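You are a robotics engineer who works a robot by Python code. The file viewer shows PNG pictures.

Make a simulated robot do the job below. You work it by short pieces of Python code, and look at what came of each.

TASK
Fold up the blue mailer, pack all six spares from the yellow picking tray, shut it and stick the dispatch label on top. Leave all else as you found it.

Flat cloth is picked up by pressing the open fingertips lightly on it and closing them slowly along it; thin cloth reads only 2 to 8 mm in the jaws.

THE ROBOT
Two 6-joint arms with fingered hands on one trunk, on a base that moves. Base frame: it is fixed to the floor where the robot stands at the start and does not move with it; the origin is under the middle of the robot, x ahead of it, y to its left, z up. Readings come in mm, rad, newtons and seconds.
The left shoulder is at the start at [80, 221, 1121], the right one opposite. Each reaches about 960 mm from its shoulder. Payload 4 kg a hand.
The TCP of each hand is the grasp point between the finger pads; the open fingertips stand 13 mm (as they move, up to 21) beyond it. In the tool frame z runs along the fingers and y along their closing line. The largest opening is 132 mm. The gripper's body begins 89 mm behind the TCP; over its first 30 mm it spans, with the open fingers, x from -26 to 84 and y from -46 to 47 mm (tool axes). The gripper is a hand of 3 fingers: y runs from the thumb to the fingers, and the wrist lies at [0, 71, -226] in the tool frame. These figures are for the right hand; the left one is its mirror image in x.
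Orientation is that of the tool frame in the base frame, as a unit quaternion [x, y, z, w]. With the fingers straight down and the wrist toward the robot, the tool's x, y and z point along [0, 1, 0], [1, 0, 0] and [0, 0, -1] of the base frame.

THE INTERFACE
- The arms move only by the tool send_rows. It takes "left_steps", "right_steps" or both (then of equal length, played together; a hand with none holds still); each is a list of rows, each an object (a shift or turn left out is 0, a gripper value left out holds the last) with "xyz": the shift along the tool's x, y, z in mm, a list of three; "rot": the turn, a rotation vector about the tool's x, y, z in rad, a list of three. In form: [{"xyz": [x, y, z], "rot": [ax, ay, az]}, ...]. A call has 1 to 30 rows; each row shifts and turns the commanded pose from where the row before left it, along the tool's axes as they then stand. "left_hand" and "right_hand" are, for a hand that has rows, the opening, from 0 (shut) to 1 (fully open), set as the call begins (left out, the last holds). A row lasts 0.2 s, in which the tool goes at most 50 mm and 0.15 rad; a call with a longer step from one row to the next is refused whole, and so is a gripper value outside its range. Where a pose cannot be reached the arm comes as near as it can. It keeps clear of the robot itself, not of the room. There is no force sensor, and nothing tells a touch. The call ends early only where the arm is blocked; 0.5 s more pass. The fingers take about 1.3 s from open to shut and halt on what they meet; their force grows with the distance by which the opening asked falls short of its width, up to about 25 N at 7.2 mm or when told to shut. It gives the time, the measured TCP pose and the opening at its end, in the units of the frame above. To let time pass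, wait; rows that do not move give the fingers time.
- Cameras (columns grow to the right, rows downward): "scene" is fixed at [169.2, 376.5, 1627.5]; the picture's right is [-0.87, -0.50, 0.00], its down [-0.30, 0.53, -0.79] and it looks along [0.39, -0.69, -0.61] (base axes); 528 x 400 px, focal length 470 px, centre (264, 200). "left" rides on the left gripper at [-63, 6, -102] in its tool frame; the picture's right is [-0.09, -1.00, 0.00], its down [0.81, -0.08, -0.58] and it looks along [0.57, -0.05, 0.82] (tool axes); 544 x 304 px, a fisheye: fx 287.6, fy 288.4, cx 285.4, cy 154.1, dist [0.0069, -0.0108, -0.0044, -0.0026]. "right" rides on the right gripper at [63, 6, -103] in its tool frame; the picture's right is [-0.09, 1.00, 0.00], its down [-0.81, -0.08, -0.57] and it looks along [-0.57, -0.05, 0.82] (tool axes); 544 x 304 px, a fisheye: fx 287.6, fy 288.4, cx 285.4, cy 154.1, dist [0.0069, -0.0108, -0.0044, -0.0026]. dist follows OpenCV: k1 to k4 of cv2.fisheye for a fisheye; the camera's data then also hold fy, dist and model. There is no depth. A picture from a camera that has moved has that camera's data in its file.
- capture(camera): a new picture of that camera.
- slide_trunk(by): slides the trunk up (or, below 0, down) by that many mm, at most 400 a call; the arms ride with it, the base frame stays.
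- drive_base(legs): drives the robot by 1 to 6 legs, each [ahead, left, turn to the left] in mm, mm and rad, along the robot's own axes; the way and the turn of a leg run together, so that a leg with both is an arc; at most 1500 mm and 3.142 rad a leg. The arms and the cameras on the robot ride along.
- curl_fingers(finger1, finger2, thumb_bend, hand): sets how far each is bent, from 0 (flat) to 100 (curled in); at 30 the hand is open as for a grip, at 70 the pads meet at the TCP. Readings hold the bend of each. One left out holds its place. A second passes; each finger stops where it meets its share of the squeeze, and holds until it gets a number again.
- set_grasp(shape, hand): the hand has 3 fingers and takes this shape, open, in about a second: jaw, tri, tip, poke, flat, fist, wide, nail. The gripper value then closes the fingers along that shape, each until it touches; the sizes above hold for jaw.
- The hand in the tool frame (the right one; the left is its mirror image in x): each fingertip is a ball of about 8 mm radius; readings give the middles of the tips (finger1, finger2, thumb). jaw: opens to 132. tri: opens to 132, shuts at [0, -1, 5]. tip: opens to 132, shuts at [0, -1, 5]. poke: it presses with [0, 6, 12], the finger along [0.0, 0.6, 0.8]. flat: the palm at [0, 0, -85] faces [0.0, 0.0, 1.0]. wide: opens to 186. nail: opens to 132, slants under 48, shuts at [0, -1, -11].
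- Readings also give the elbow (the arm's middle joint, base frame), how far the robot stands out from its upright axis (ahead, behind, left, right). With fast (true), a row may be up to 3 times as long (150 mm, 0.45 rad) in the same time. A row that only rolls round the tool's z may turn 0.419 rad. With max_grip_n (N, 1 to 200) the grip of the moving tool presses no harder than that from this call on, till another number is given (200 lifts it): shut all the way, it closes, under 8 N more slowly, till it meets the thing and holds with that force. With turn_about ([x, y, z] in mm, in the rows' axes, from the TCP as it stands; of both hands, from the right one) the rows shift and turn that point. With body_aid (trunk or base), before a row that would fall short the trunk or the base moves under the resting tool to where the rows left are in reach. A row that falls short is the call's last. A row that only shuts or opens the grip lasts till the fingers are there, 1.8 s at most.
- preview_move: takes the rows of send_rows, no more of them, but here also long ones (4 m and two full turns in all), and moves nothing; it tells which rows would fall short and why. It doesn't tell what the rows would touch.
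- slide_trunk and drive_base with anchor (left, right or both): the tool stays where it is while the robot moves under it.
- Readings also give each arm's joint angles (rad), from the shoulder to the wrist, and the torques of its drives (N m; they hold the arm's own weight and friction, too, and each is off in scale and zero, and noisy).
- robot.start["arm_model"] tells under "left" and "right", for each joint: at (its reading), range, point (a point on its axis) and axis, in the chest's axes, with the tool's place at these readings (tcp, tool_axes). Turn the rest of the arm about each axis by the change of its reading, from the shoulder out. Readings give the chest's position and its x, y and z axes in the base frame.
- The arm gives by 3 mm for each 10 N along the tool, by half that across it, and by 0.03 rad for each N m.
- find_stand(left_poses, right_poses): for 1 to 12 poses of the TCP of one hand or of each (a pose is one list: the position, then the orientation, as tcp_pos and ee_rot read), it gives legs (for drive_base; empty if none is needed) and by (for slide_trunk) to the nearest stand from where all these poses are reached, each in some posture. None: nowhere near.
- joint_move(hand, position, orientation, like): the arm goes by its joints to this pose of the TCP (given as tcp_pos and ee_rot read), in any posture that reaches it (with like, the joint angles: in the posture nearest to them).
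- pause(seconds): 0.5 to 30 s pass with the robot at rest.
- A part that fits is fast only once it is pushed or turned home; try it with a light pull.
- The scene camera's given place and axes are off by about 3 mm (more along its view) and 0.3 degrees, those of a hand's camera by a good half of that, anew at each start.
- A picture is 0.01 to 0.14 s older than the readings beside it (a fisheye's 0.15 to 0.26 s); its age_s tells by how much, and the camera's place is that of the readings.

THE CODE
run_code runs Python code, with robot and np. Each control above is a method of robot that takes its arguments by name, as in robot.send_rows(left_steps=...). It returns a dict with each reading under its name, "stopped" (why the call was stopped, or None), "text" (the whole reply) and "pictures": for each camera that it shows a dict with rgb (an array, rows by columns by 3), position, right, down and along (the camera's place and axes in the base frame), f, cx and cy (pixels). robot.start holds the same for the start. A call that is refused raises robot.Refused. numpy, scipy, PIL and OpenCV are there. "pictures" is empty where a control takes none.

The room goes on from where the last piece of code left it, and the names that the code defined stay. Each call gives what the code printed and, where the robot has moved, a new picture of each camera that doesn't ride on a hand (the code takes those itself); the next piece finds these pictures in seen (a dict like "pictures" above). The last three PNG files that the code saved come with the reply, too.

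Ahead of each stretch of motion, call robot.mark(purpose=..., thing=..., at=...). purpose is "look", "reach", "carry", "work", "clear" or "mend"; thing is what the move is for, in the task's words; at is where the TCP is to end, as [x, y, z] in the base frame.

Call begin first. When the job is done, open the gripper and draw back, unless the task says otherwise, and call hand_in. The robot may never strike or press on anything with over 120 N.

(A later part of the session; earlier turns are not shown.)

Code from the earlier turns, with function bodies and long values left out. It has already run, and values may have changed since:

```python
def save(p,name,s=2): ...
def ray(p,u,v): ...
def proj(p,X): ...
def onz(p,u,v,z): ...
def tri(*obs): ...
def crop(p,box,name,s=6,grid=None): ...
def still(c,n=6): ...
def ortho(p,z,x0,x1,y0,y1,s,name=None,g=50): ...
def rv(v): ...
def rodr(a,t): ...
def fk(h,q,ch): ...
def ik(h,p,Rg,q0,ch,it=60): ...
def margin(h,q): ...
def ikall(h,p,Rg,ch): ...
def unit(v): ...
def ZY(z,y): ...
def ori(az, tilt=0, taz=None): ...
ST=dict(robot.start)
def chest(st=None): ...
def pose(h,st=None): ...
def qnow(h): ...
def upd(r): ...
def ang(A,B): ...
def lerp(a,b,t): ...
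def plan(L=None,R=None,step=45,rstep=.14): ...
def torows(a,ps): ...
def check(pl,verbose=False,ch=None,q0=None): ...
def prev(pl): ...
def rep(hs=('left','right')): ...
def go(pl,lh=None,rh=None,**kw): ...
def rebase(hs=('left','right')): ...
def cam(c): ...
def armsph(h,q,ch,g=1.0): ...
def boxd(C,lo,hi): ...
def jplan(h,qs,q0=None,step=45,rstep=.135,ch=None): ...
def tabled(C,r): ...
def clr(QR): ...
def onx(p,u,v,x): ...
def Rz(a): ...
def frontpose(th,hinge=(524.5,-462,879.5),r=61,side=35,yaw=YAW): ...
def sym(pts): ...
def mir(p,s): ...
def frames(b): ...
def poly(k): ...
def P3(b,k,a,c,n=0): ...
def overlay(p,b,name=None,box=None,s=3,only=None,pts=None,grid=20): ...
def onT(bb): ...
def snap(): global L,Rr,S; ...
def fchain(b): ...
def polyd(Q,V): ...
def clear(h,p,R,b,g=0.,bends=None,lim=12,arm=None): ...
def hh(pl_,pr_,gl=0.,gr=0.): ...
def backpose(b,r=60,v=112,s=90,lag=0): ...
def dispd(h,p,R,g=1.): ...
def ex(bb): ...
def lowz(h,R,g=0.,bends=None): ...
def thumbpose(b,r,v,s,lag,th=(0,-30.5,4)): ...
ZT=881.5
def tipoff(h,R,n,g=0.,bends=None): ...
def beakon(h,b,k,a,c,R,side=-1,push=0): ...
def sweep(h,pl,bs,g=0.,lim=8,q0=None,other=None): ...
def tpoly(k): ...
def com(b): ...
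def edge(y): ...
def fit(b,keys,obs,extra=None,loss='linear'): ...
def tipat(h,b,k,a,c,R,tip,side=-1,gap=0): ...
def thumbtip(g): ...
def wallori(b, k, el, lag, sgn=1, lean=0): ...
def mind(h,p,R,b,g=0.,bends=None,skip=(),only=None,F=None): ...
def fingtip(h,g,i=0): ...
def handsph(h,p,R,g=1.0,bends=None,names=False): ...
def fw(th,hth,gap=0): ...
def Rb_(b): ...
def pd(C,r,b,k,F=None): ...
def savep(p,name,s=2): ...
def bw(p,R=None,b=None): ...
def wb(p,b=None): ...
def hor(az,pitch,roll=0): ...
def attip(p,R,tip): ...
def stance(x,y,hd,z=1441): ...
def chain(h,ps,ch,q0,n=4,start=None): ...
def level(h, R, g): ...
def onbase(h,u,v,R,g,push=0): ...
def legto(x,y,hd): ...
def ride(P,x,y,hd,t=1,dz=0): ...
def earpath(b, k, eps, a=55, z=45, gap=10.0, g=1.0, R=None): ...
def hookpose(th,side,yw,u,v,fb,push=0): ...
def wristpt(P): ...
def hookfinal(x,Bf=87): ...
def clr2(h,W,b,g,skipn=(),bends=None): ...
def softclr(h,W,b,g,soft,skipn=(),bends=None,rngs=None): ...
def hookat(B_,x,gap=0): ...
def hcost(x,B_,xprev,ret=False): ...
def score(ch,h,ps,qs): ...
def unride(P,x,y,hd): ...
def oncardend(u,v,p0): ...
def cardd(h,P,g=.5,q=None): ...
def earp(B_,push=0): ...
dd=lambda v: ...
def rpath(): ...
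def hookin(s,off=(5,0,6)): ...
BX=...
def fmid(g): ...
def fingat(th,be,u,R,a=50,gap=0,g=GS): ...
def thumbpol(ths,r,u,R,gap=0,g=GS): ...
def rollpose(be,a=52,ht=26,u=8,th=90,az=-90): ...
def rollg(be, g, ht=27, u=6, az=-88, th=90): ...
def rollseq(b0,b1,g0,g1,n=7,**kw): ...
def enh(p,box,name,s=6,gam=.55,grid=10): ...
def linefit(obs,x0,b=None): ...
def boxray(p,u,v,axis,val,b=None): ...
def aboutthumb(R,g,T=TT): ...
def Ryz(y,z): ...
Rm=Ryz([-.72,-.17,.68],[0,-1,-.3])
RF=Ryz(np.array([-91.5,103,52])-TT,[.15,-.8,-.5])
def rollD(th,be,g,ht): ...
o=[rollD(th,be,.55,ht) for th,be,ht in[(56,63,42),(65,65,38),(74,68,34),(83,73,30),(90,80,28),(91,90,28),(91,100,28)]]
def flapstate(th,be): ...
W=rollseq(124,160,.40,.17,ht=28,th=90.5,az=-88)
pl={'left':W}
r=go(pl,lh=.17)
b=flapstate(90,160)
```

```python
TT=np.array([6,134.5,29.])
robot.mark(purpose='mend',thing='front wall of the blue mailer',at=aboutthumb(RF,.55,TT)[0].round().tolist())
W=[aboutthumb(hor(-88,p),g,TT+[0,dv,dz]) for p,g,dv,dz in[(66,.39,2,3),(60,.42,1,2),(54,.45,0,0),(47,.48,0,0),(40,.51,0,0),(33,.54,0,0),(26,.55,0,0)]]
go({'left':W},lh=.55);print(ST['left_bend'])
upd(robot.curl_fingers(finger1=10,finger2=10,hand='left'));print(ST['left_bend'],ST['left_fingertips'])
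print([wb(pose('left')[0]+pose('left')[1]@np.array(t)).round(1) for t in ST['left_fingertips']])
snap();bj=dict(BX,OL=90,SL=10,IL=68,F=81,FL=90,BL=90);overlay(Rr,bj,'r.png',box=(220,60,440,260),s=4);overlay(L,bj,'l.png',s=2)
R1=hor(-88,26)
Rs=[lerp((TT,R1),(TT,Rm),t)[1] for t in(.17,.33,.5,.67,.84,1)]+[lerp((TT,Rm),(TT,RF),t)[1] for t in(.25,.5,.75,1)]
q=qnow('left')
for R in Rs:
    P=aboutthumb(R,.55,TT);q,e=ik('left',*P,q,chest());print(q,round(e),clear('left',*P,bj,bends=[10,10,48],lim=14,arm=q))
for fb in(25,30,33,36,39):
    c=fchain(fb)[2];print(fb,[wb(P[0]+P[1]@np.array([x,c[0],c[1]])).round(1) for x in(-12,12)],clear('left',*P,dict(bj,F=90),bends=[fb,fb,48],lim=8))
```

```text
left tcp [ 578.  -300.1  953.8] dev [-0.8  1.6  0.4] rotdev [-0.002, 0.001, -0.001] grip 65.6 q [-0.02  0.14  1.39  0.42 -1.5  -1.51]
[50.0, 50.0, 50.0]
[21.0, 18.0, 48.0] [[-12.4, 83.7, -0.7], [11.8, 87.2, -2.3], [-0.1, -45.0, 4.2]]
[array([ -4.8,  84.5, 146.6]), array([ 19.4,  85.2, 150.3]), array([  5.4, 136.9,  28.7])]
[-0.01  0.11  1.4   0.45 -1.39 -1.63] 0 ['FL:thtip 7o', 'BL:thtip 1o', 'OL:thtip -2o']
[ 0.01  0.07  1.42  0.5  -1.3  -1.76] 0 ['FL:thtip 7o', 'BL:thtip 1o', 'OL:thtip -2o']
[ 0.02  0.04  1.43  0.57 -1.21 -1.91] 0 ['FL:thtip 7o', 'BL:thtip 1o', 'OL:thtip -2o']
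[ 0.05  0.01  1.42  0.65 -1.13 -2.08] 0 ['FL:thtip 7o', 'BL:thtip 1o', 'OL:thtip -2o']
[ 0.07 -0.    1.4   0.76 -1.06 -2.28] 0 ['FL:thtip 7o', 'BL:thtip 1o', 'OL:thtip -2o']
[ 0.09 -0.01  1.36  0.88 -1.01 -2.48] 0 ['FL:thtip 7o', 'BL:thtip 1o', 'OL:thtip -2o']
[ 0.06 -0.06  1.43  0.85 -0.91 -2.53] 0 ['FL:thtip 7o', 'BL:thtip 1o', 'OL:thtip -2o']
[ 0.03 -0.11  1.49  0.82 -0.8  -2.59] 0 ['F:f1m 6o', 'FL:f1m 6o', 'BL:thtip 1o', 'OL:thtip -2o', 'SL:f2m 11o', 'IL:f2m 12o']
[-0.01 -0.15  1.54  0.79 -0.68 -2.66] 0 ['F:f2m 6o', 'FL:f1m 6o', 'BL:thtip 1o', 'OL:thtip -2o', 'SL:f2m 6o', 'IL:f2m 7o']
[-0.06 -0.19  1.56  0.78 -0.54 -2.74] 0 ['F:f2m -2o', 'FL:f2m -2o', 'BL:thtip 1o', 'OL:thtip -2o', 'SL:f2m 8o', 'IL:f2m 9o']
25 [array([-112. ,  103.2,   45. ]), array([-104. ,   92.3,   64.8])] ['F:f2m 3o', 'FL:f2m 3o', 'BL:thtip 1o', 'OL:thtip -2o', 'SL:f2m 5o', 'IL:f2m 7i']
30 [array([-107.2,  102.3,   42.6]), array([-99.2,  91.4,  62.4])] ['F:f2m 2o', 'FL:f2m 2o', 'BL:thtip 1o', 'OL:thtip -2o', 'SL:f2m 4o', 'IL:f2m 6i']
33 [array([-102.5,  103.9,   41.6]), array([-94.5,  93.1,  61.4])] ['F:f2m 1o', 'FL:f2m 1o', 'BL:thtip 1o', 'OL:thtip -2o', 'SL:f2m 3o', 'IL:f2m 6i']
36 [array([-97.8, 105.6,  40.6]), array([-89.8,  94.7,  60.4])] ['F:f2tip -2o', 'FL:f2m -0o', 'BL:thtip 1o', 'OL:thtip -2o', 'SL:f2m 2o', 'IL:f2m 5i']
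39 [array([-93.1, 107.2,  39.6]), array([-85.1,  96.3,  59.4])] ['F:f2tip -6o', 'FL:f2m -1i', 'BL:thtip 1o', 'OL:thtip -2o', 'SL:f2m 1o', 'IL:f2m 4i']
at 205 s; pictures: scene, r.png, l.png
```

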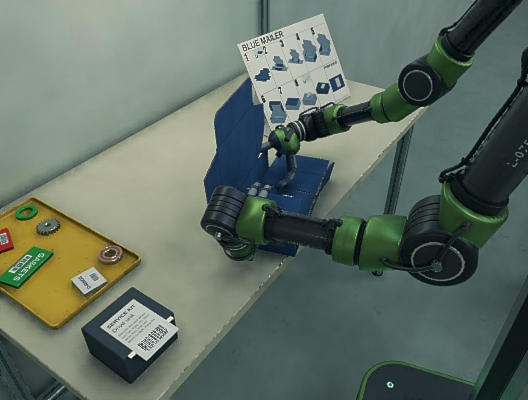

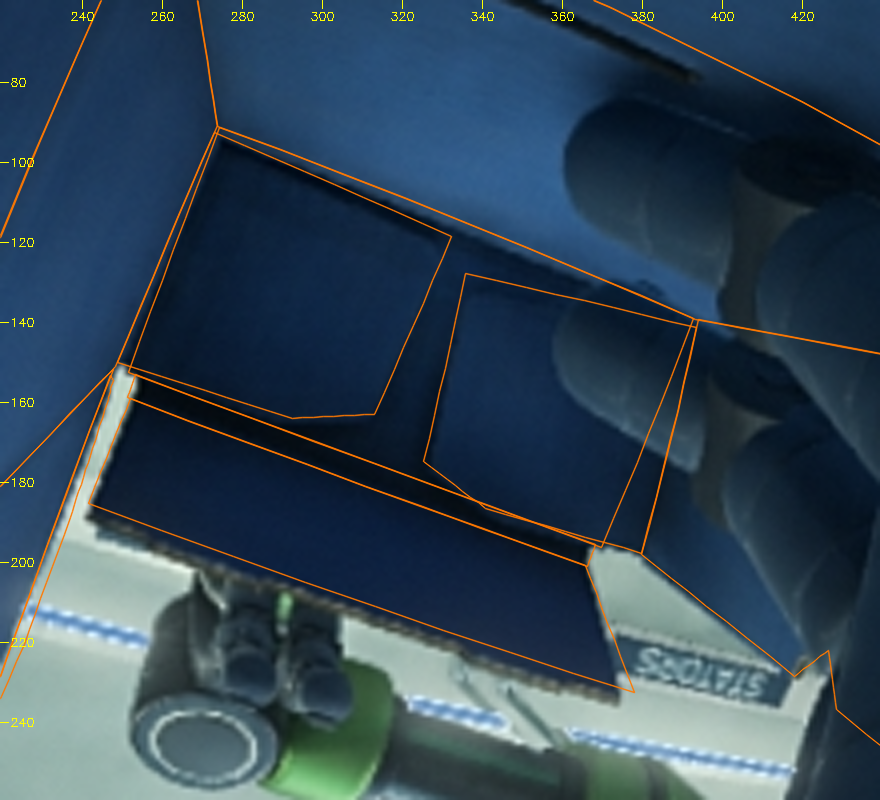

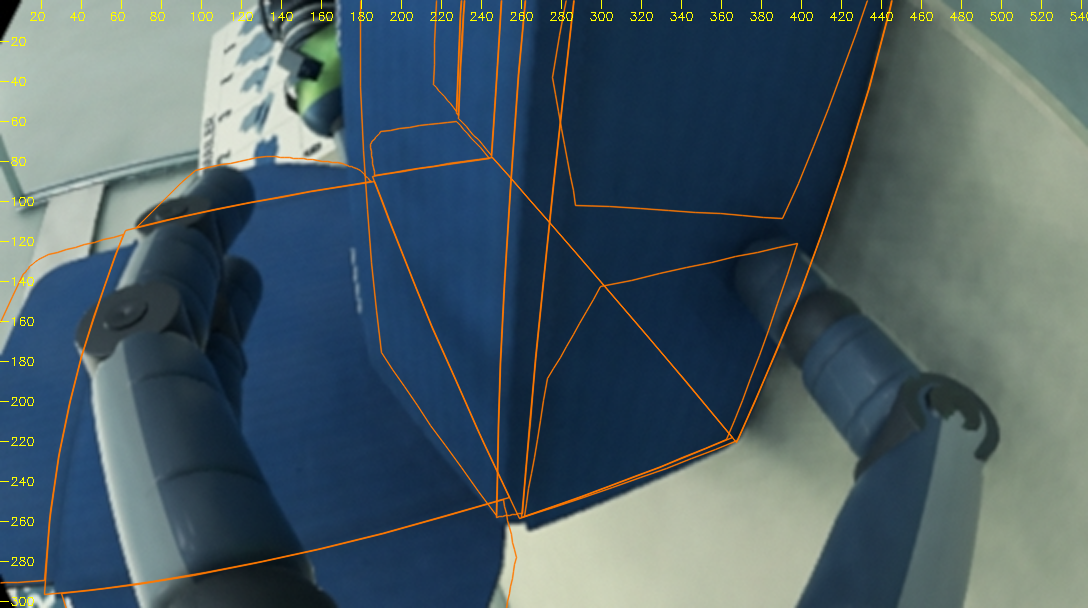

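```python
for vv,zz,hz in[(85,52,-.5),(75,52,-.45),(85,48,-.35),(70,48,-.35),(65,52,-.5)]:
    RF2=Ryz(np.array([-91.5,vv,zz])-TT,[.3,-.8,hz]);Rm2=Ryz([-.70,-.26,.66],[0.1,-1,-.3]);out=[]
    for t in(.25,.5,.75,1):
        P=aboutthumb(lerp((TT,Rm2),(TT,RF2),t)[1],.55,TT);c=clr2('left',P,bj,0,{('OL','thtip'),('BL','thtip'),('FL','thtip')},bends=[10,10,48]);k=min(c,key=c.get);out.append('%s%.0f'%(k,c[k]))
    q,e=ik('left',*P,np.array([-0.06,-0.19,1.56,0.78,-0.54,-2.74]),chest());print(vv,zz,hz,out,q,round(e),'low',round(lowz('left',P[1],0,[10,10,48])+P[0][2]-ZT))
    for fb in(15,20,25,30,33):
        c=fchain(fb)[2];print('   ',fb,wb(P[0]+P[1]@np.array([12,c[0],c[1]])).round(1),[x for x in clear('left',*P,dict(bj,F=90),bends=[fb,fb,48],lim=8) if 'th' not in x])
```

```text
85 52 -0.5 ['OL6', 'F0', 'F-1', 'F-5'] [-0.13 -0.24  1.59  0.56 -0.39 -2.41] 0 low 22
    15 [-106.9   78.5   70.5] ['F:f2m 2o', 'FL:f2m 2i', 'SL:f2p 2o', 'IL:f2p 3o']
    20 [-101.9   78.2   68.1] ['F:f2m 1o', 'FL:f2m 1i', 'SL:f2p 2o', 'IL:f2p 3o']
    25 [-97.   78.   65.7] ['F:f2m 0o', 'FL:f2m 1i', 'SL:f2p 2o', 'IL:f2p 3o']
    30 [-92.1  77.8  63.3] ['F:f2m -1o', 'FL:f2m 0i', 'SL:f2m 2i', 'IL:f2p 3o']
    33 [-87.7  80.   62.3] ['F:f2tip -4o', 'FL:f2m -0i', 'SL:f2m 1i', 'IL:f2m 3i']
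75 52 -0.45 ['OL6', 'F-1', 'F-2', 'F-7'] [-0.19 -0.26  1.59  0.32 -0.29 -2.12] 0 low 18
    15 [-102.6   70.    69.4] ['F:f2p 0o', 'FL:f2p 1o', 'SL:f2p 2i', 'IL:f2p 3i']
    20 [-97.7  70.1  67.1] ['F:f2m 0o', 'FL:f2p 1o', 'SL:f2p 2i', 'IL:f2p 3i']
    25 [-92.7  70.2  64.8] ['F:f2m -0o', 'FL:f2p 1o', 'SL:f2p 2i', 'IL:f2p 3i']
    30 [-87.8  70.4  62.5] ['F:f2tip -4o', 'FL:f2p 1o', 'SL:f2p 2i', 'IL:f2p 3i']
    33 [-83.5  73.   61.5] ['F:f2tip -8o', 'FL:f2p 1o', 'SL:f2p 2i', 'IL:f2p 3i']
85 48 -0.35 ['OL6', 'F-1', 'F0', 'F-6'] [-0.11 -0.25  1.5   1.15 -0.27 -2.94] 0 low 3
    15 [-109.    79.6   65.7] ['F:f2m 5o', 'SL:f2p 7o']
    20 [-103.9   79.3   63.8] ['F:f2m 4o', 'FL:f2m 4o', 'SL:f2p 7o']
    25 [-98.8  78.9  61.9] ['F:f2m 4o', 'FL:f2m 4o', 'SL:f2m 7i']
    30 [-93.7  78.6  60.1] ['F:f2tip 2o', 'FL:f2m 3o', 'SL:f2m 7i']
    33 [-89.3  80.9  59.2] ['F:f2tip -2o', 'FL:f2m 2o', 'SL:f2m 6i']
70 48 -0.35 ['OL6', 'F-3', 'F-2', 'F-10'] [-0.21 -0.28  1.53  0.31 -0.12 -2.04] 0 low 5
    15 [-102.1   66.3   64.4] ['F:f2p 2o', 'FL:f2p 2i', 'SL:f2p 5o', 'IL:f2p 7i']
    20 [-97.   66.6  62.5] ['F:f2p 2o', 'FL:f2p 2i', 'SL:f2p 5o', 'IL:f2p 7i']
    25 [-91.9  66.9  60.6] ['F:f2tip 0o', 'FL:f2p 2i', 'SL:f2p 5o', 'IL:f2p 7i']
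    30 [-86.8  67.2  58.7] ['F:f2tip -5o', 'FL:f2p 2i', 'SL:f2p 5o', 'IL:f2p 7i']
    33 [-82.6  69.9  57.9] ['F:f2tip -9o', 'FL:f2p 2i', 'SL:f2p 5o', 'IL:f2p 7i']
65 52 -0.5 ['OL6', 'F-1', 'F-7', 'F-8'] [-0.26 -0.27  1.63 -0.13 -0.35 -1.66] 0 low 22
    15 [-97.5  61.5  68.3] ['F:f2m -1o', 'FL:f2p 2o', 'SL:f2p -1i', 'IL:f2p -0o']
    20 [-92.7  62.   65.9] ['F:f2m -2o', 'FL:f2p 2o', 'SL:f2p -1i', 'IL:f2p -0o']
    25 [-87.8  62.6  63.5] ['F:f2tip -4o', 'FL:f2p 2o', 'SL:f2p -1i', 'IL:f2p -0o']
    30 [-82.9  63.1  61.1] ['F:f2tip -9o', 'FL:f2p 2o', 'SL:f2p -1i', 'IL:f2p -0o']
    33 [-78.9  66.   60.2] ['F:f2d -9o', 'FL:f2p 2o', 'SL:f2p -1i', 'IL:f2p -0o']
at 205 s; pictures: none, as the robot has not moved
```

```python
RF2=Ryz(np.array([-91.5,110,49])-TT,[.15,-.8,-.5])
Rs=[lerp((TT,R1),(TT,Rm),t)[1] for t in(.17,.33,.5,.67,.84,1)]+[lerp((TT,Rm),(TT,RF2),t)[1] for t in(.25,.5,.75,1)]
pl=plan(L=[aboutthumb(R,.55,TT) for R in Rs],rstep=.148);check(pl)
print([[x for x in clear('left',*P,bj,bends=[10,10,48],lim=8) if 'th' not in x] for P in pl['left'][-4:]])
go(pl);print(ST['left_bend'])
P=pose('left')
for fb in(30,33,36,38,40):
    c=fchain(fb)[2];print(fb,[wb(P[0]+P[1]@np.array([x,c[0],c[1]])).round(1) for x in(-12,12)],[x for x in clear('left',*P,dict(bj,F=90),bends=[fb,fb,48],lim=8) if 'th' not in x])
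snap();overlay(L,bj,'l.png',s=2)
```

```text
left rows 10 margin 0.08 err 0.0 jump 0.20 |q6|min 0.63 elbow zmin 1160 q [-0.01 -0.16  1.52  0.91 -0.63 -2.92]
[[], [], ['F:f2m 6o', 'FL:f2m 6o'], ['F:f2m 2o', 'FL:f2m 2o']]
left tcp [ 535.3 -301.3  924.4] dev [0.1 0.5 1.5] rotdev [-0.002, 0.002, 0.008] grip 126.0 q [-0.   -0.17  1.54  0.91 -0.63 -2.91]
[10.0, 9.0, 48.0]
30 [array([-109.2,  111.8,   43.6]), array([-102.1,  100.7,   63.7])] ['F:f2m 4o', 'FL:f2m 4o', 'SL:f2m 7o']
33 [array([-104.4,  113.1,   42.6]), array([-97.3, 101.9,  62.7])] ['F:f2m 3o', 'FL:f2m 3o', 'SL:f2m 6o']
36 [array([-99.6, 114.3,  41.6]), array([-92.5, 103.2,  61.7])] ['F:f2tip 1o', 'FL:f2m 2o', 'SL:f2m 4o']
38 [array([-96.4, 115.2,  41. ]), array([-89.3, 104. ,  61. ])] ['F:f2tip -2o', 'FL:f2m 1i', 'SL:f2m 4o', 'IL:f2m 8i']
40 [array([-93.2, 116. ,  40.3]), array([-86.1, 104.9,  60.4])] ['F:f2tip -5o', 'FL:f2m -0i', 'SL:f2m 3o', 'IL:f2m 7i']
at 208 s; pictures: scene, l.png
```

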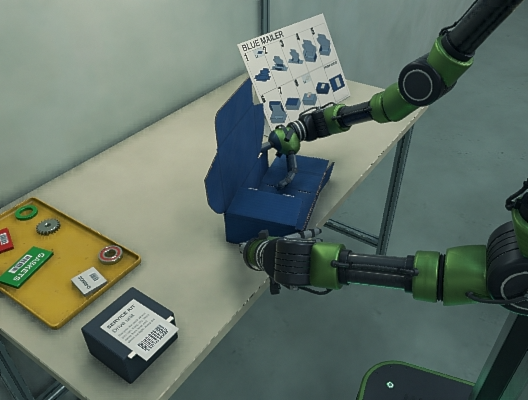

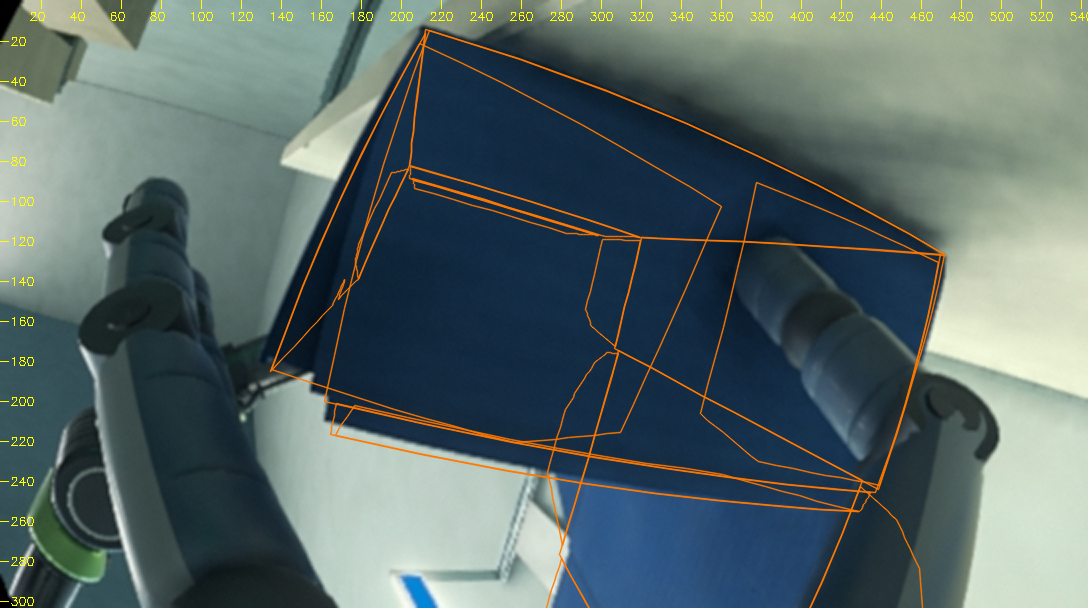

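```python
upd(robot.curl_fingers(finger1=37,finger2=37,hand='left'));upd(robot.pause(seconds=3));rep()
print(ST['left_bend'],[wb(pose('left')[0]+pose('left')[1]@np.array(t)).round(1) for t in ST['left_fingertips']])
bj['F']=90
snap();enh(Rr,(235,80,430,230),'r.png',s=5);overlay(L,bj,'l.png',s=2)
```

```text
left tcp [ 535.  -301.6  924.4] dev [-0.2  0.2  1.5] rotdev [-0.001, 0.001, 0.007] grip 93.2 q [-0.   -0.17  1.54  0.91 -0.63 -2.91]
right tcp [ 674.8 -510.2  920.3] dev [ 2.3 -0.6  6.9] rotdev [-0.002, 0.008, -0.0] grip 63.7 q [ 0.38  0.38  0.65 -1.45  1.24 -1.22]
[37.0, 39.0, 48.0] [array([-98.1, 114.6,  41.1]), array([-88.6, 104.5,  60.9]), array([  8.3, 136.2,  30.4])]
at 213 s; pictures: scene, r.png, l.png
```

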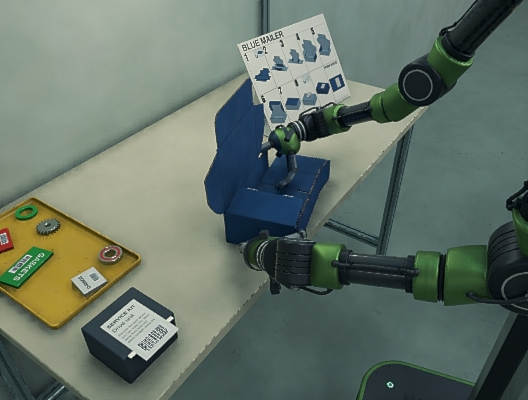

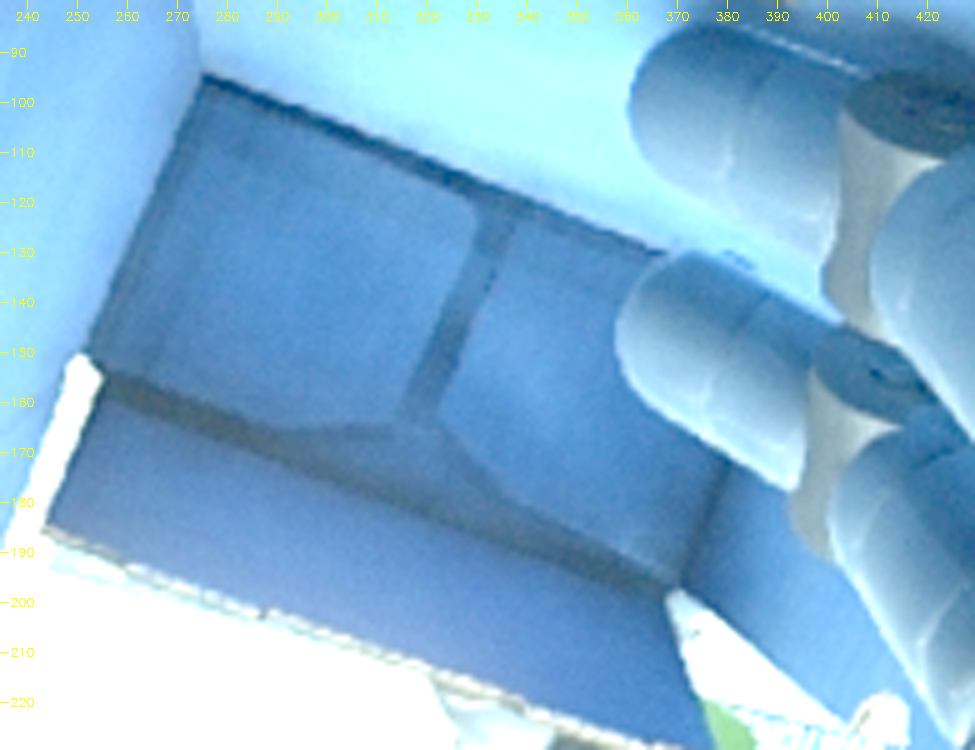

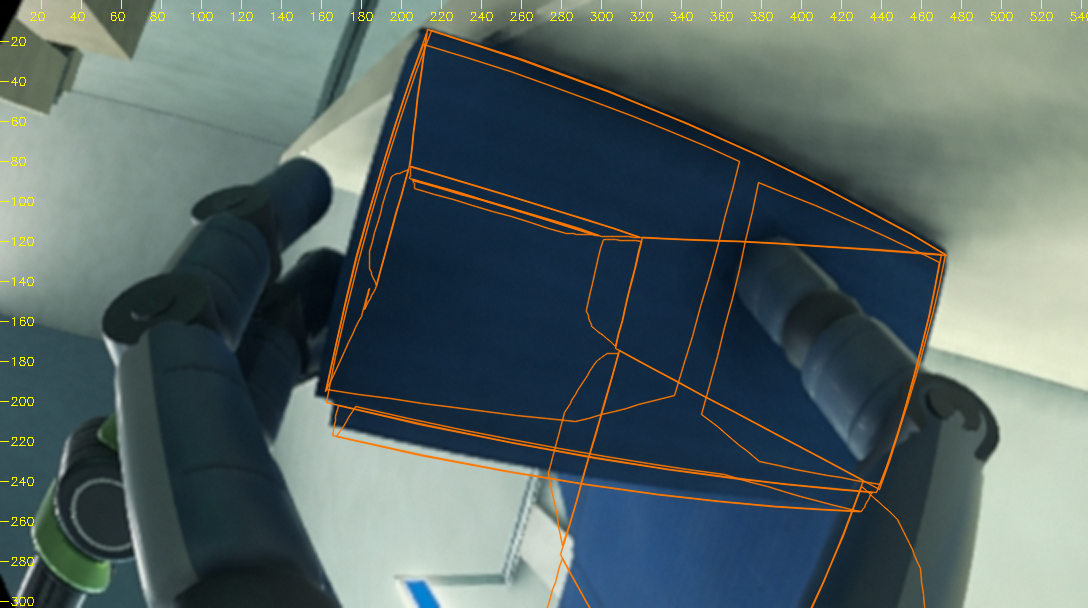

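```python
upd(robot.curl_fingers(finger1=22,finger2=22,hand='left'))
R1=hor(-88,24)
Rs=[lerp((TT,RF2),(TT,Rm),t)[1] for t in(.25,.5,.75,1)]+[lerp((TT,Rm),(TT,R1),t)[1] for t in(.17,.33,.5,.67,.84,1)]
pl=plan(L=[aboutthumb(R,.55,TT) for R in Rs],rstep=.148)
print([[x for x in clear('left',*P,dict(bj,F=86),bends=[22,22,48],lim=6) if 'th' not in x] for P in pl['left']])
robot.mark(purpose='work',thing='left side wall of the blue mailer',at=rollpose(180)[0][0].round().tolist())
go(pl)
upd(robot.curl_fingers(finger1=48,finger2=48,hand='left'));print(ST['left_bend'])
print([wb(pose('left')[0]+pose('left')[1]@np.array(t)).round(1) for t in ST['left_fingertips']])
snap();enh(Rr,(235,80,430,230),'r.png',s=5);overlay(L,dict(bj,F=86),'l.png',s=2)
```

```text
[['F:f2m 3o', 'FL:f2m 3o', 'SL:f2m 5o'], ['F:f1d 6o'], [], [], [], [], [], [], [], []]
left tcp [ 576.7 -298.2  954.9] dev [-1.8  2.1  1. ] rotdev [0.001, 0.002, 0.001] grip 114.2 q [-0.    0.14  1.37  0.45 -1.49 -1.53]
[44.0, 45.0, 48.0]
[array([ -5.9,  96.7, 114.4]), array([ 17.7,  98.5, 112. ]), array([  4.4, 138.8,  27.6])]
at 218 s; pictures: scene, r.png, l.png
```

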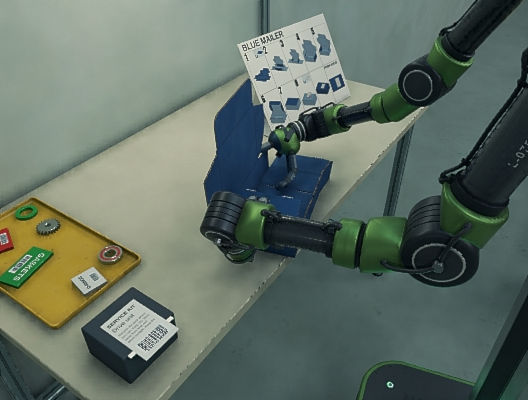

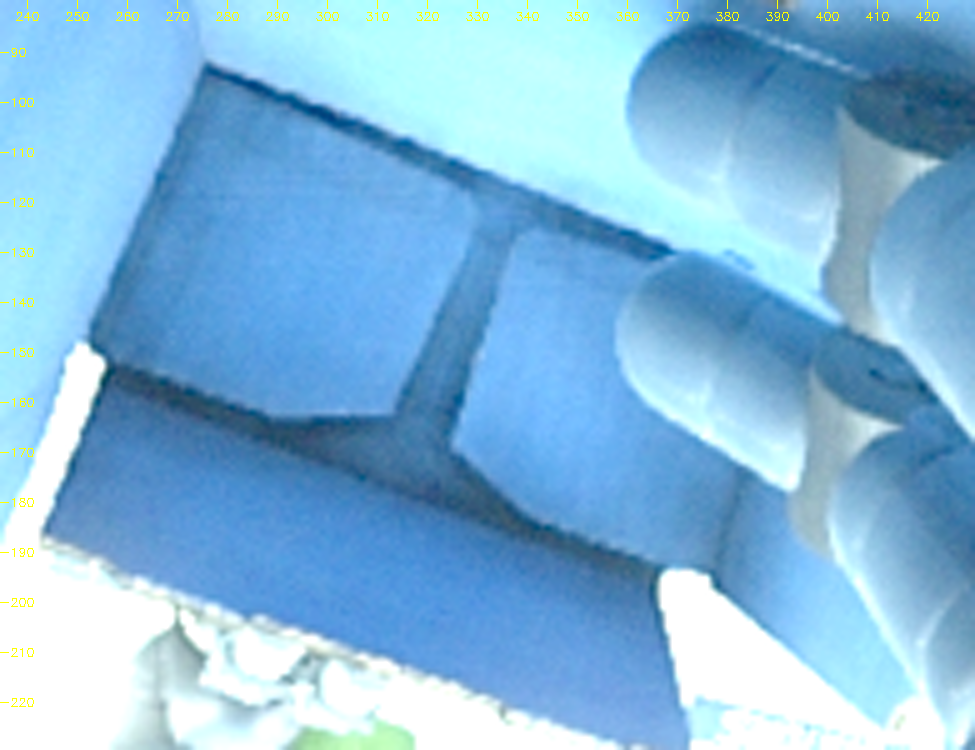

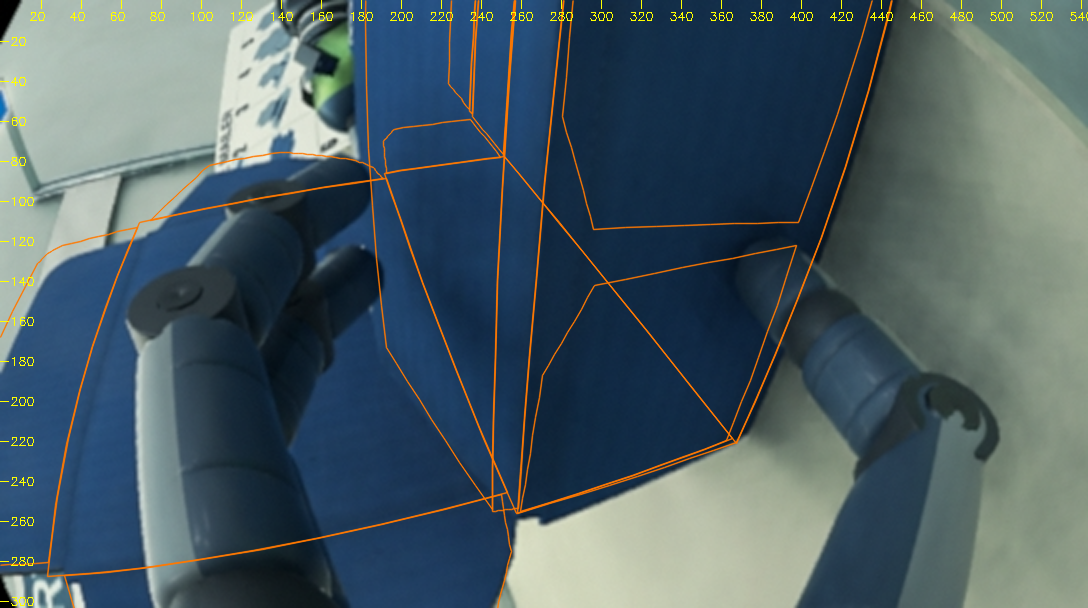

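```python
o=[rollg(be,.55,ht=28,th=90.5,az=-87) for be in(80,90,100)];print([(round(x[1]),round(x[2])) for x in o])
go(plan(L=[x[0] for x in o],step=20));print(ST['left_bend'])
W=rollseq(100,126,.55,.40,ht=28,th=90.5,az=-87);go({'left':W},lh=.40);print(ST['left_bend'],ST['left_joint torques'])
print([wb(pose('left')[0]+pose('left')[1]@np.array(t)).round(1) for t in ST['left_fingertips']])
snap();b=flapstate(90,126);enh(Rr,(235,80,430,230),'r.png',s=5);overlay(L,b,'l.png',s=2);enh(S,(195,170,325,275),'s.png',s=7)
```

```text
[(38, 33), (44, 40), (53, 49)]
left tcp [ 582.2 -314.5  943.9] dev [-0.4  0.5  0.7] rotdev [-0.003, -0.001, 0.001] grip 76.0 q [-0.23  0.18  1.47  0.01 -1.64 -1.26]
[48.0, 48.0, 48.0]
[(52, 51), (52, 52), (51, 54), (50, 55), (50, 57), (50, 58), (49, 60)]
left tcp [ 581.3 -311.9  932.2] dev [-0.6  0.4 -0.2] rotdev [-0.0, 0.001, -0.003] grip 50.4 q [-0.31  0.21  1.43 -0.16 -1.71 -1.19]
[56.0, 56.0, 54.0] [-1.21, 12.44, 0.6, 7.84, 0.47, 0.16, -0.09]
[array([-4. , 77.7, 60.9]), array([20.4, 79.6, 61.5]), array([  5.4, 136.6,  28.6])]
at 222 s; pictures: scene, r.png, l.png, s.png
```

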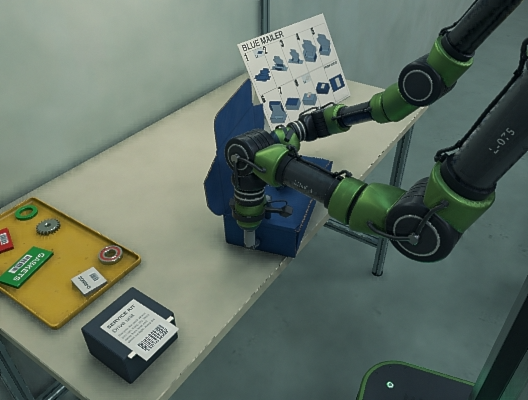

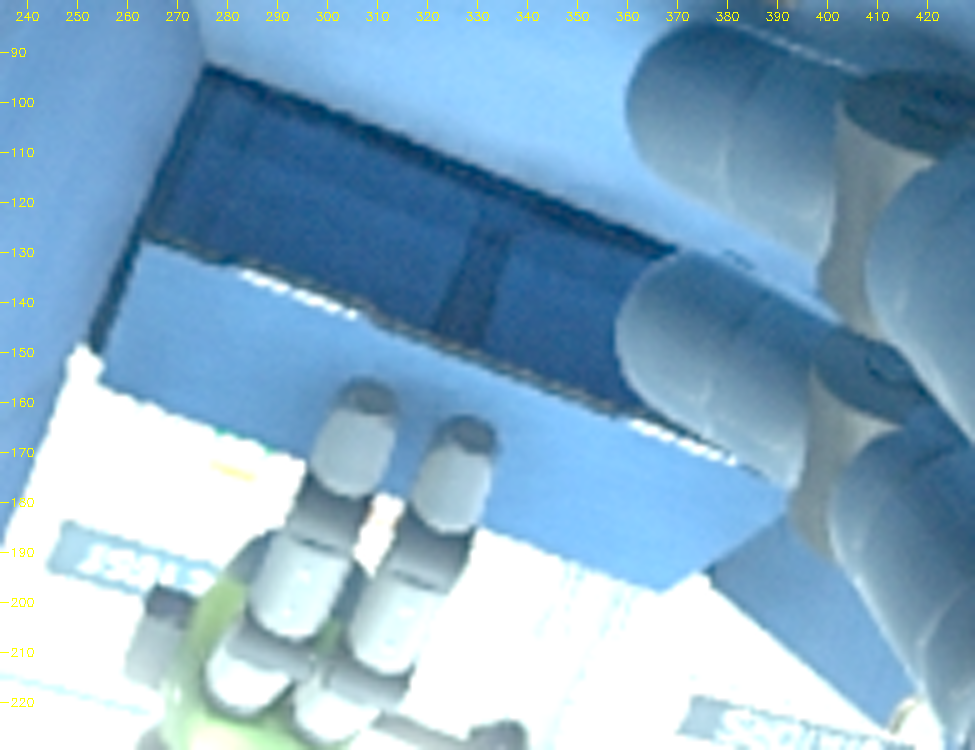

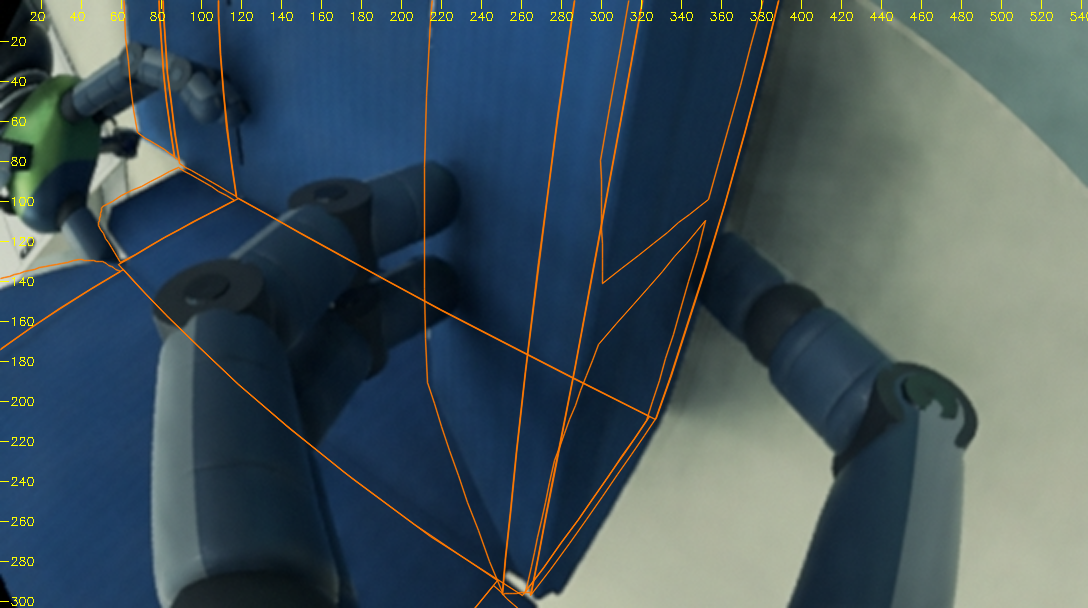

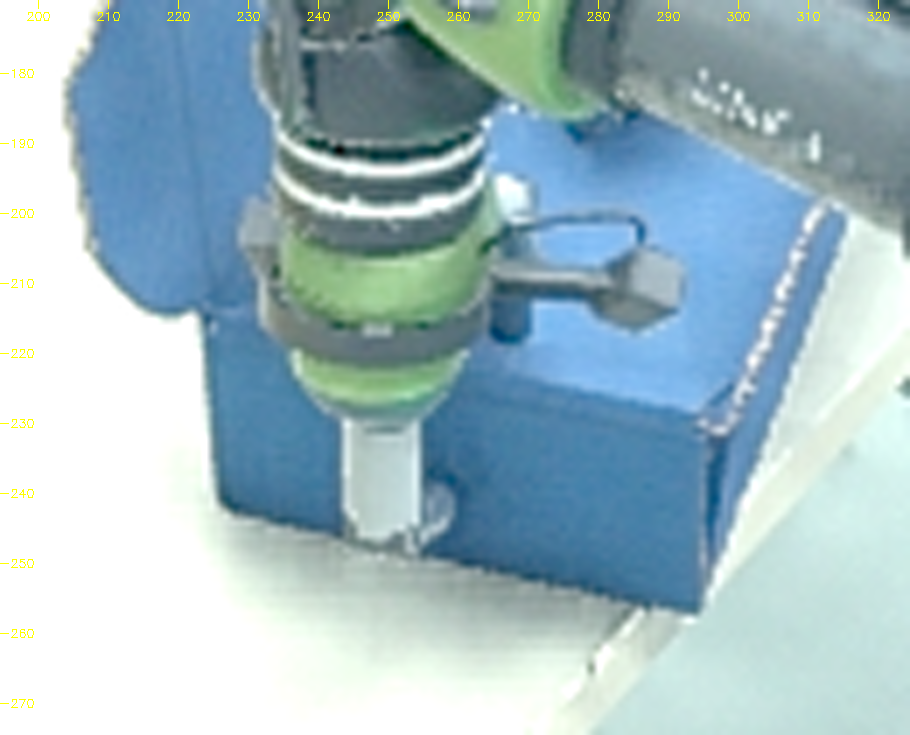

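```python
W=rollseq(126,148,.40,.27,ht=28,th=90,az=-88);go({'left':W},lh=.27);print(ST['left_bend'],ST['left_joint torques'])
print([wb(pose('left')[0]+pose('left')[1]@np.array(t)).round(1) for t in ST['left_fingertips']])
snap();b=flapstate(90,148);enh(Rr,(235,80,430,230),'r.png',s=5);overlay(L,b,'l.png',s=2);enh(S,(195,170,325,275),'s.png',s=7)
```

```text
[(48, 60), (48, 62), (48, 63), (48, 65), (48, 66), (48, 68), (48, 69)]
left tcp [ 579.6 -307.4  925.5] dev [-0.7  0.2  0.8] rotdev [-0.004, -0.0, 0.0] grip 32.3 q [-0.37  0.25  1.37 -0.3  -1.76 -1.17]
[63.0, 63.0, 60.0] [-0.52, 14.26, 0.88, 8.51, 0.39, 0.12, -0.09]
[array([-5.4, 93.6, 45.8]), array([18.4, 94.7, 46.3]), array([  5.6, 134.2,  31.6])]
at 224 s; pictures: scene, r.png, l.png, s.png
```

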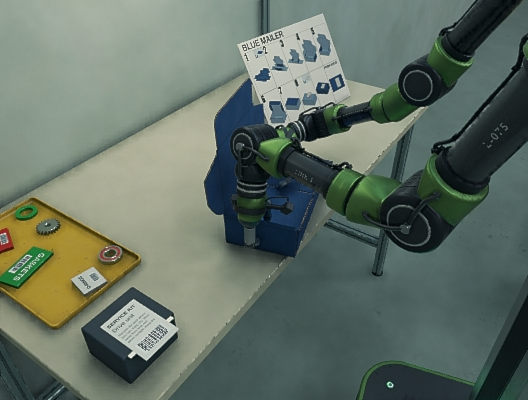

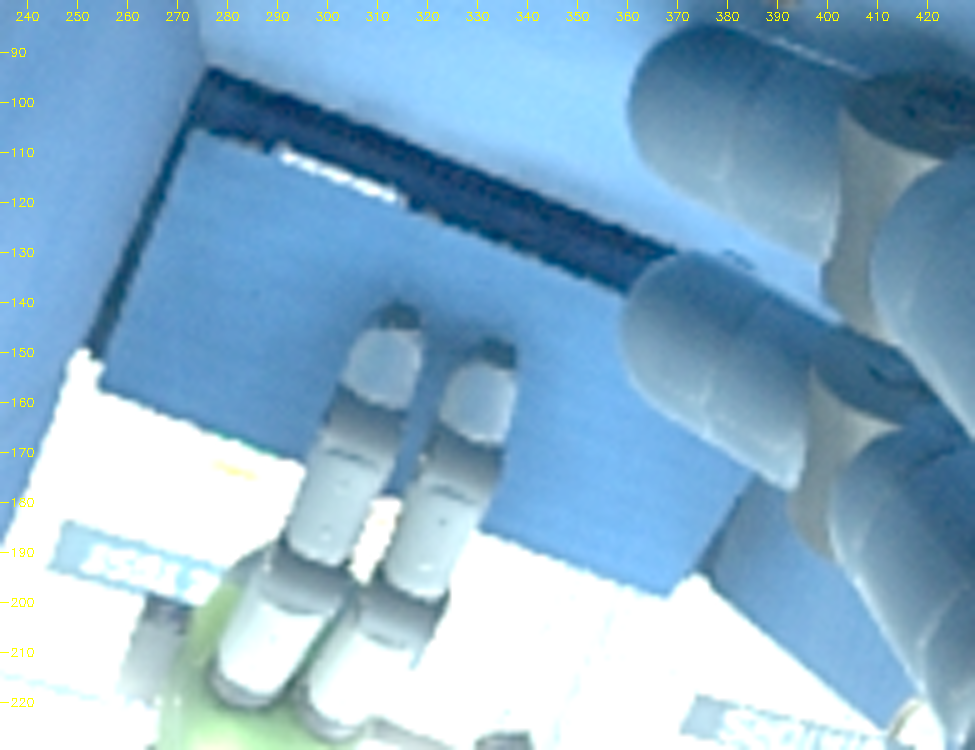

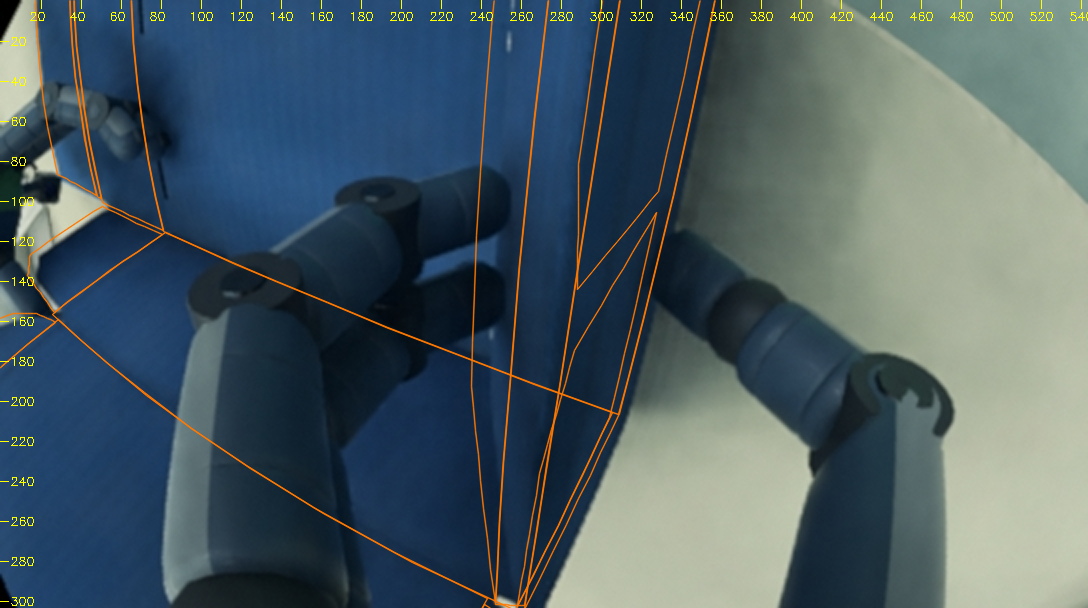

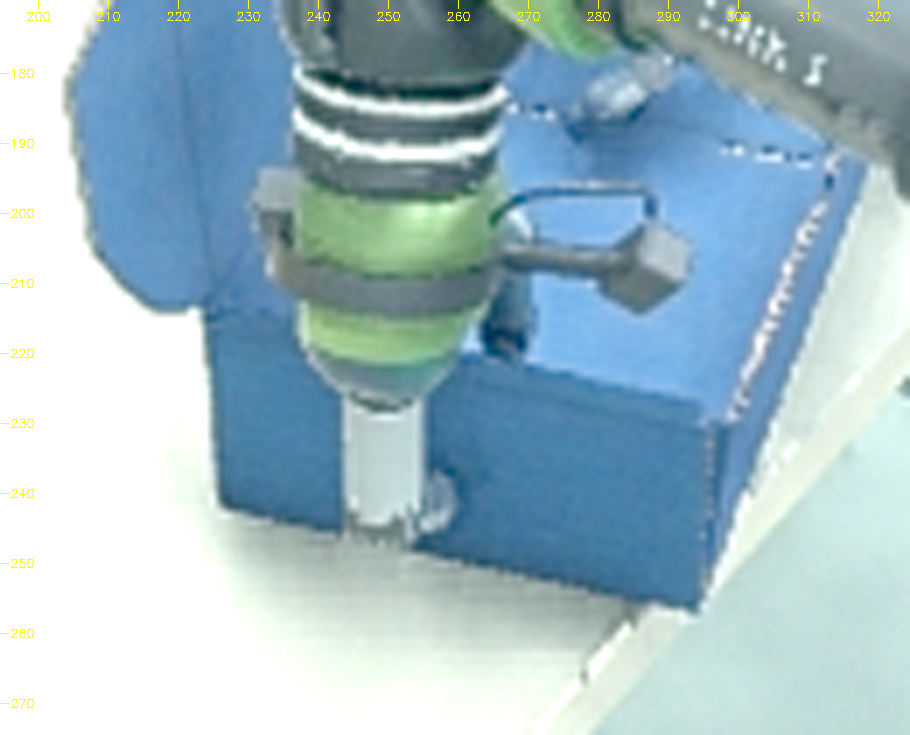

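```python
Pf=bw((6,123.3,33),hor(-89,85));pl=plan(L=[Pf],step=3,rstep=.058);print(len(pl['left']));check(pl)
r=go(pl,lh=0.);r2=upd(robot.pause(seconds=1));rep();print(ST['left_bend'],ST['left_joint torques'])
print([k for k in r if k not in ST],[l for l in (r['text']+'\n'+r2['text']).split('\n') if not l.startswith(('left','right','chest','robot','stands','trunk','time'))])
print([wb(pose('left')[0]+pose('left')[1]@np.array(t)).round(1) for t in ST['left_fingertips']])
snap();b=flapstate(90,180);enh(Rr,(235,80,430,230),'r.png',s=5);savep(L,'l.png');enh(S,(195,170,325,275),'s.png',s=7)
```

```text
5
left rows 5 margin 0.17 err 0.0 jump 0.05 |q6|min 1.77 elbow zmin 1185 q [-0.47  0.34  1.2  -0.54 -1.84 -1.11]
left tcp [ 576.4 -298.8  917.3] dev [-1.2 -0.5  1.5] rotdev [-0.005, -0.001, -0.0] grip 16.5 q [-0.47  0.33  1.22 -0.54 -1.84 -1.11]
left tcp [ 576.3 -298.6  917.4] dev [-1.3 -0.3  1.6] rotdev [-0.005, -0.001, 0.002] grip 15.4 q [-0.47  0.33  1.22 -0.54 -1.84 -1.11]
right tcp [ 675.4 -510.4  918.8] dev [ 2.9 -0.8  5.4] rotdev [-0.004, 0.009, 0.0] grip 63.3 q [ 0.38  0.37  0.66 -1.45  1.24 -1.22]
[70.0, 70.0, 66.0] [0.0, 12.76, 0.82, 6.26, -0.03, -0.02, -0.1]
[] []
[array([ -7.5, 114.5,  33.9]), array([ 16.5, 114.4,  32.8]), array([  4.1, 133.6,  31.2])]
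at 227 s; pictures: scene, r.png, l.png, s.png
```

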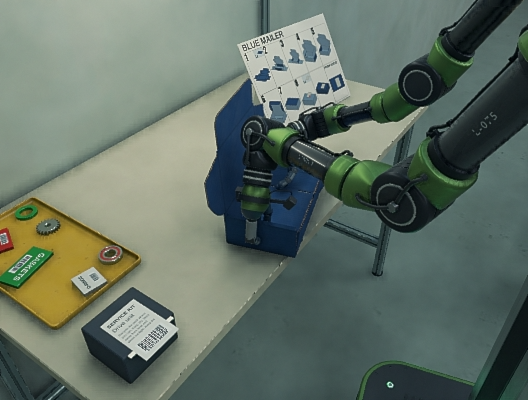

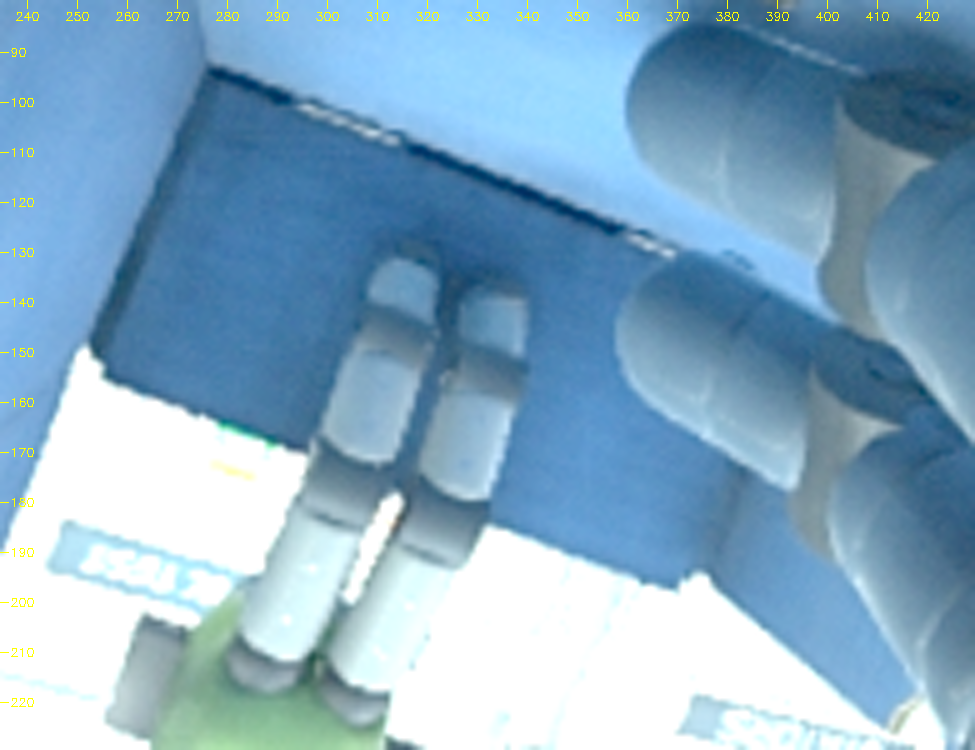

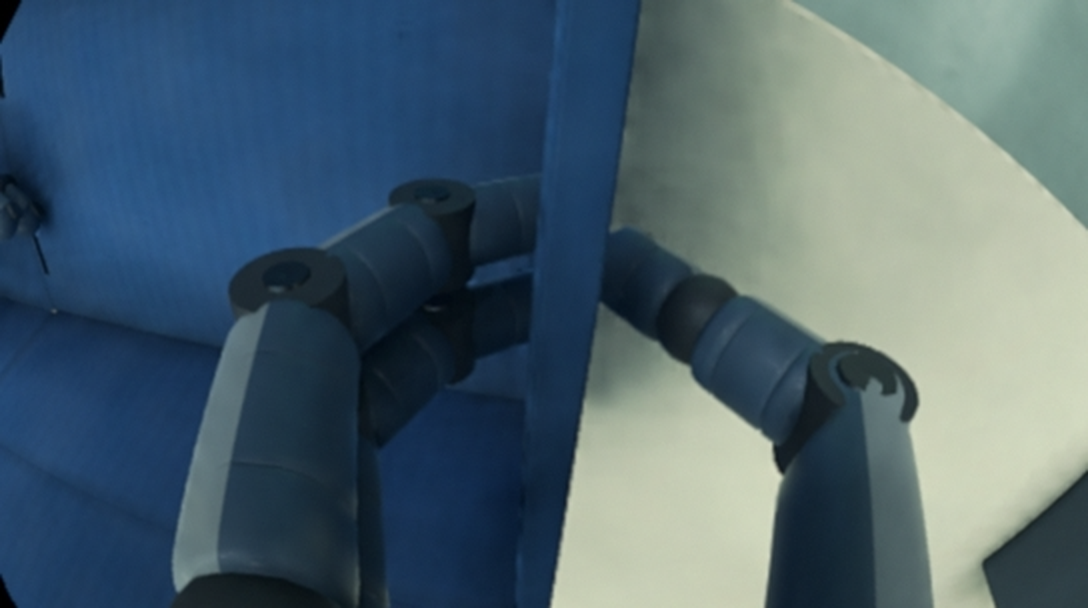

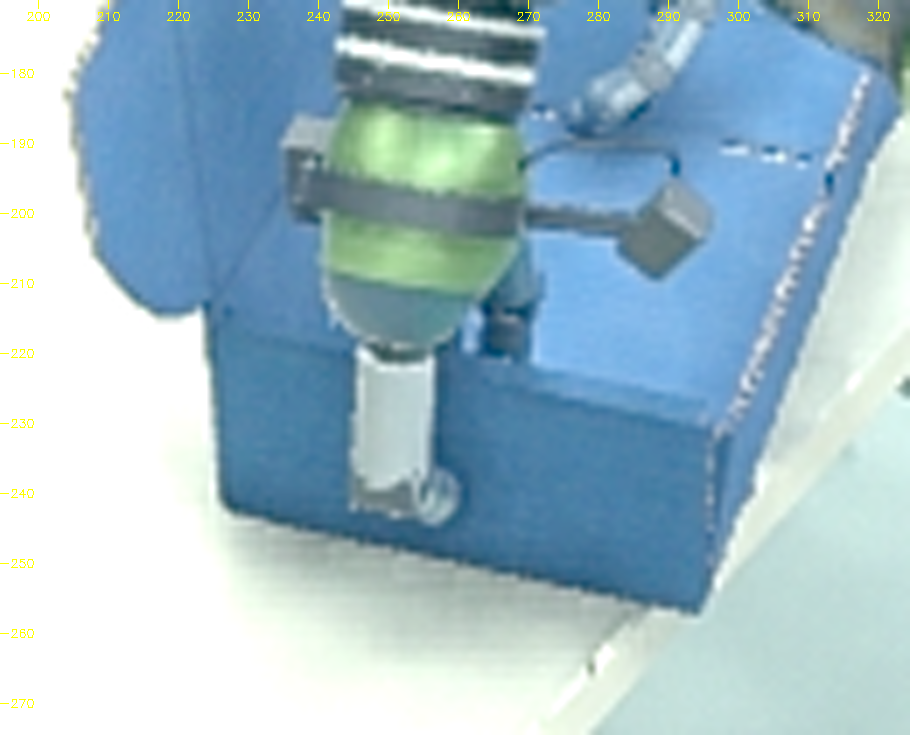

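```python
enh(Rr,(262,84,382,140),'r0.png',s=9,gam=.8)
Pg=bw((6,123.8,27),hor(-89,91));pl=plan(L=[Pg],step=2);check(pl)
go(pl);upd(robot.pause(seconds=.5));rep();print(ST['left_bend'],ST['left_joint torques'])
print([wb(pose('left')[0]+pose('left')[1]@np.array(t)).round(1) for t in ST['left_fingertips']])
snap();enh(Rr,(262,84,382,140),'r.png',s=9,gam=.8);savep(L,'l.png')
```

```text
left rows 4 margin 0.15 err 0.0 jump 0.05 |q6|min 1.84 elbow zmin 1197 q [-0.51  0.39  1.09 -0.62 -1.86 -1.07]
left tcp [ 576.5 -297.8  915.3] dev [-1.   0.   5.5] rotdev [-0.005, -0.004, 0.004] grip 15.5 q [-0.51  0.38  1.13 -0.62 -1.87 -1.08]
left tcp [ 576.6 -297.8  915.3] dev [-0.9  0.   5.5] rotdev [-0.005, -0.004, 0.004] grip 15.5 q [-0.51  0.38  1.13 -0.62 -1.87 -1.08]
right tcp [ 675.1 -510.3  918.8] dev [ 2.6 -0.7  5.4] rotdev [-0.002, 0.008, -0.0] grip 63.5 q [ 0.38  0.38  0.65 -1.45  1.23 -1.23]
[71.0, 71.0, 66.0] [0.07, 9.74, 1.06, 3.01, 0.51, 0.82, 0.08]
[array([ -7. , 115.3,  30.9]), array([ 17. , 115.4,  29.8]), array([  4.5, 134.6,  30.2])]
at 229 s; pictures: scene, r0.png, r.png, l.png
```

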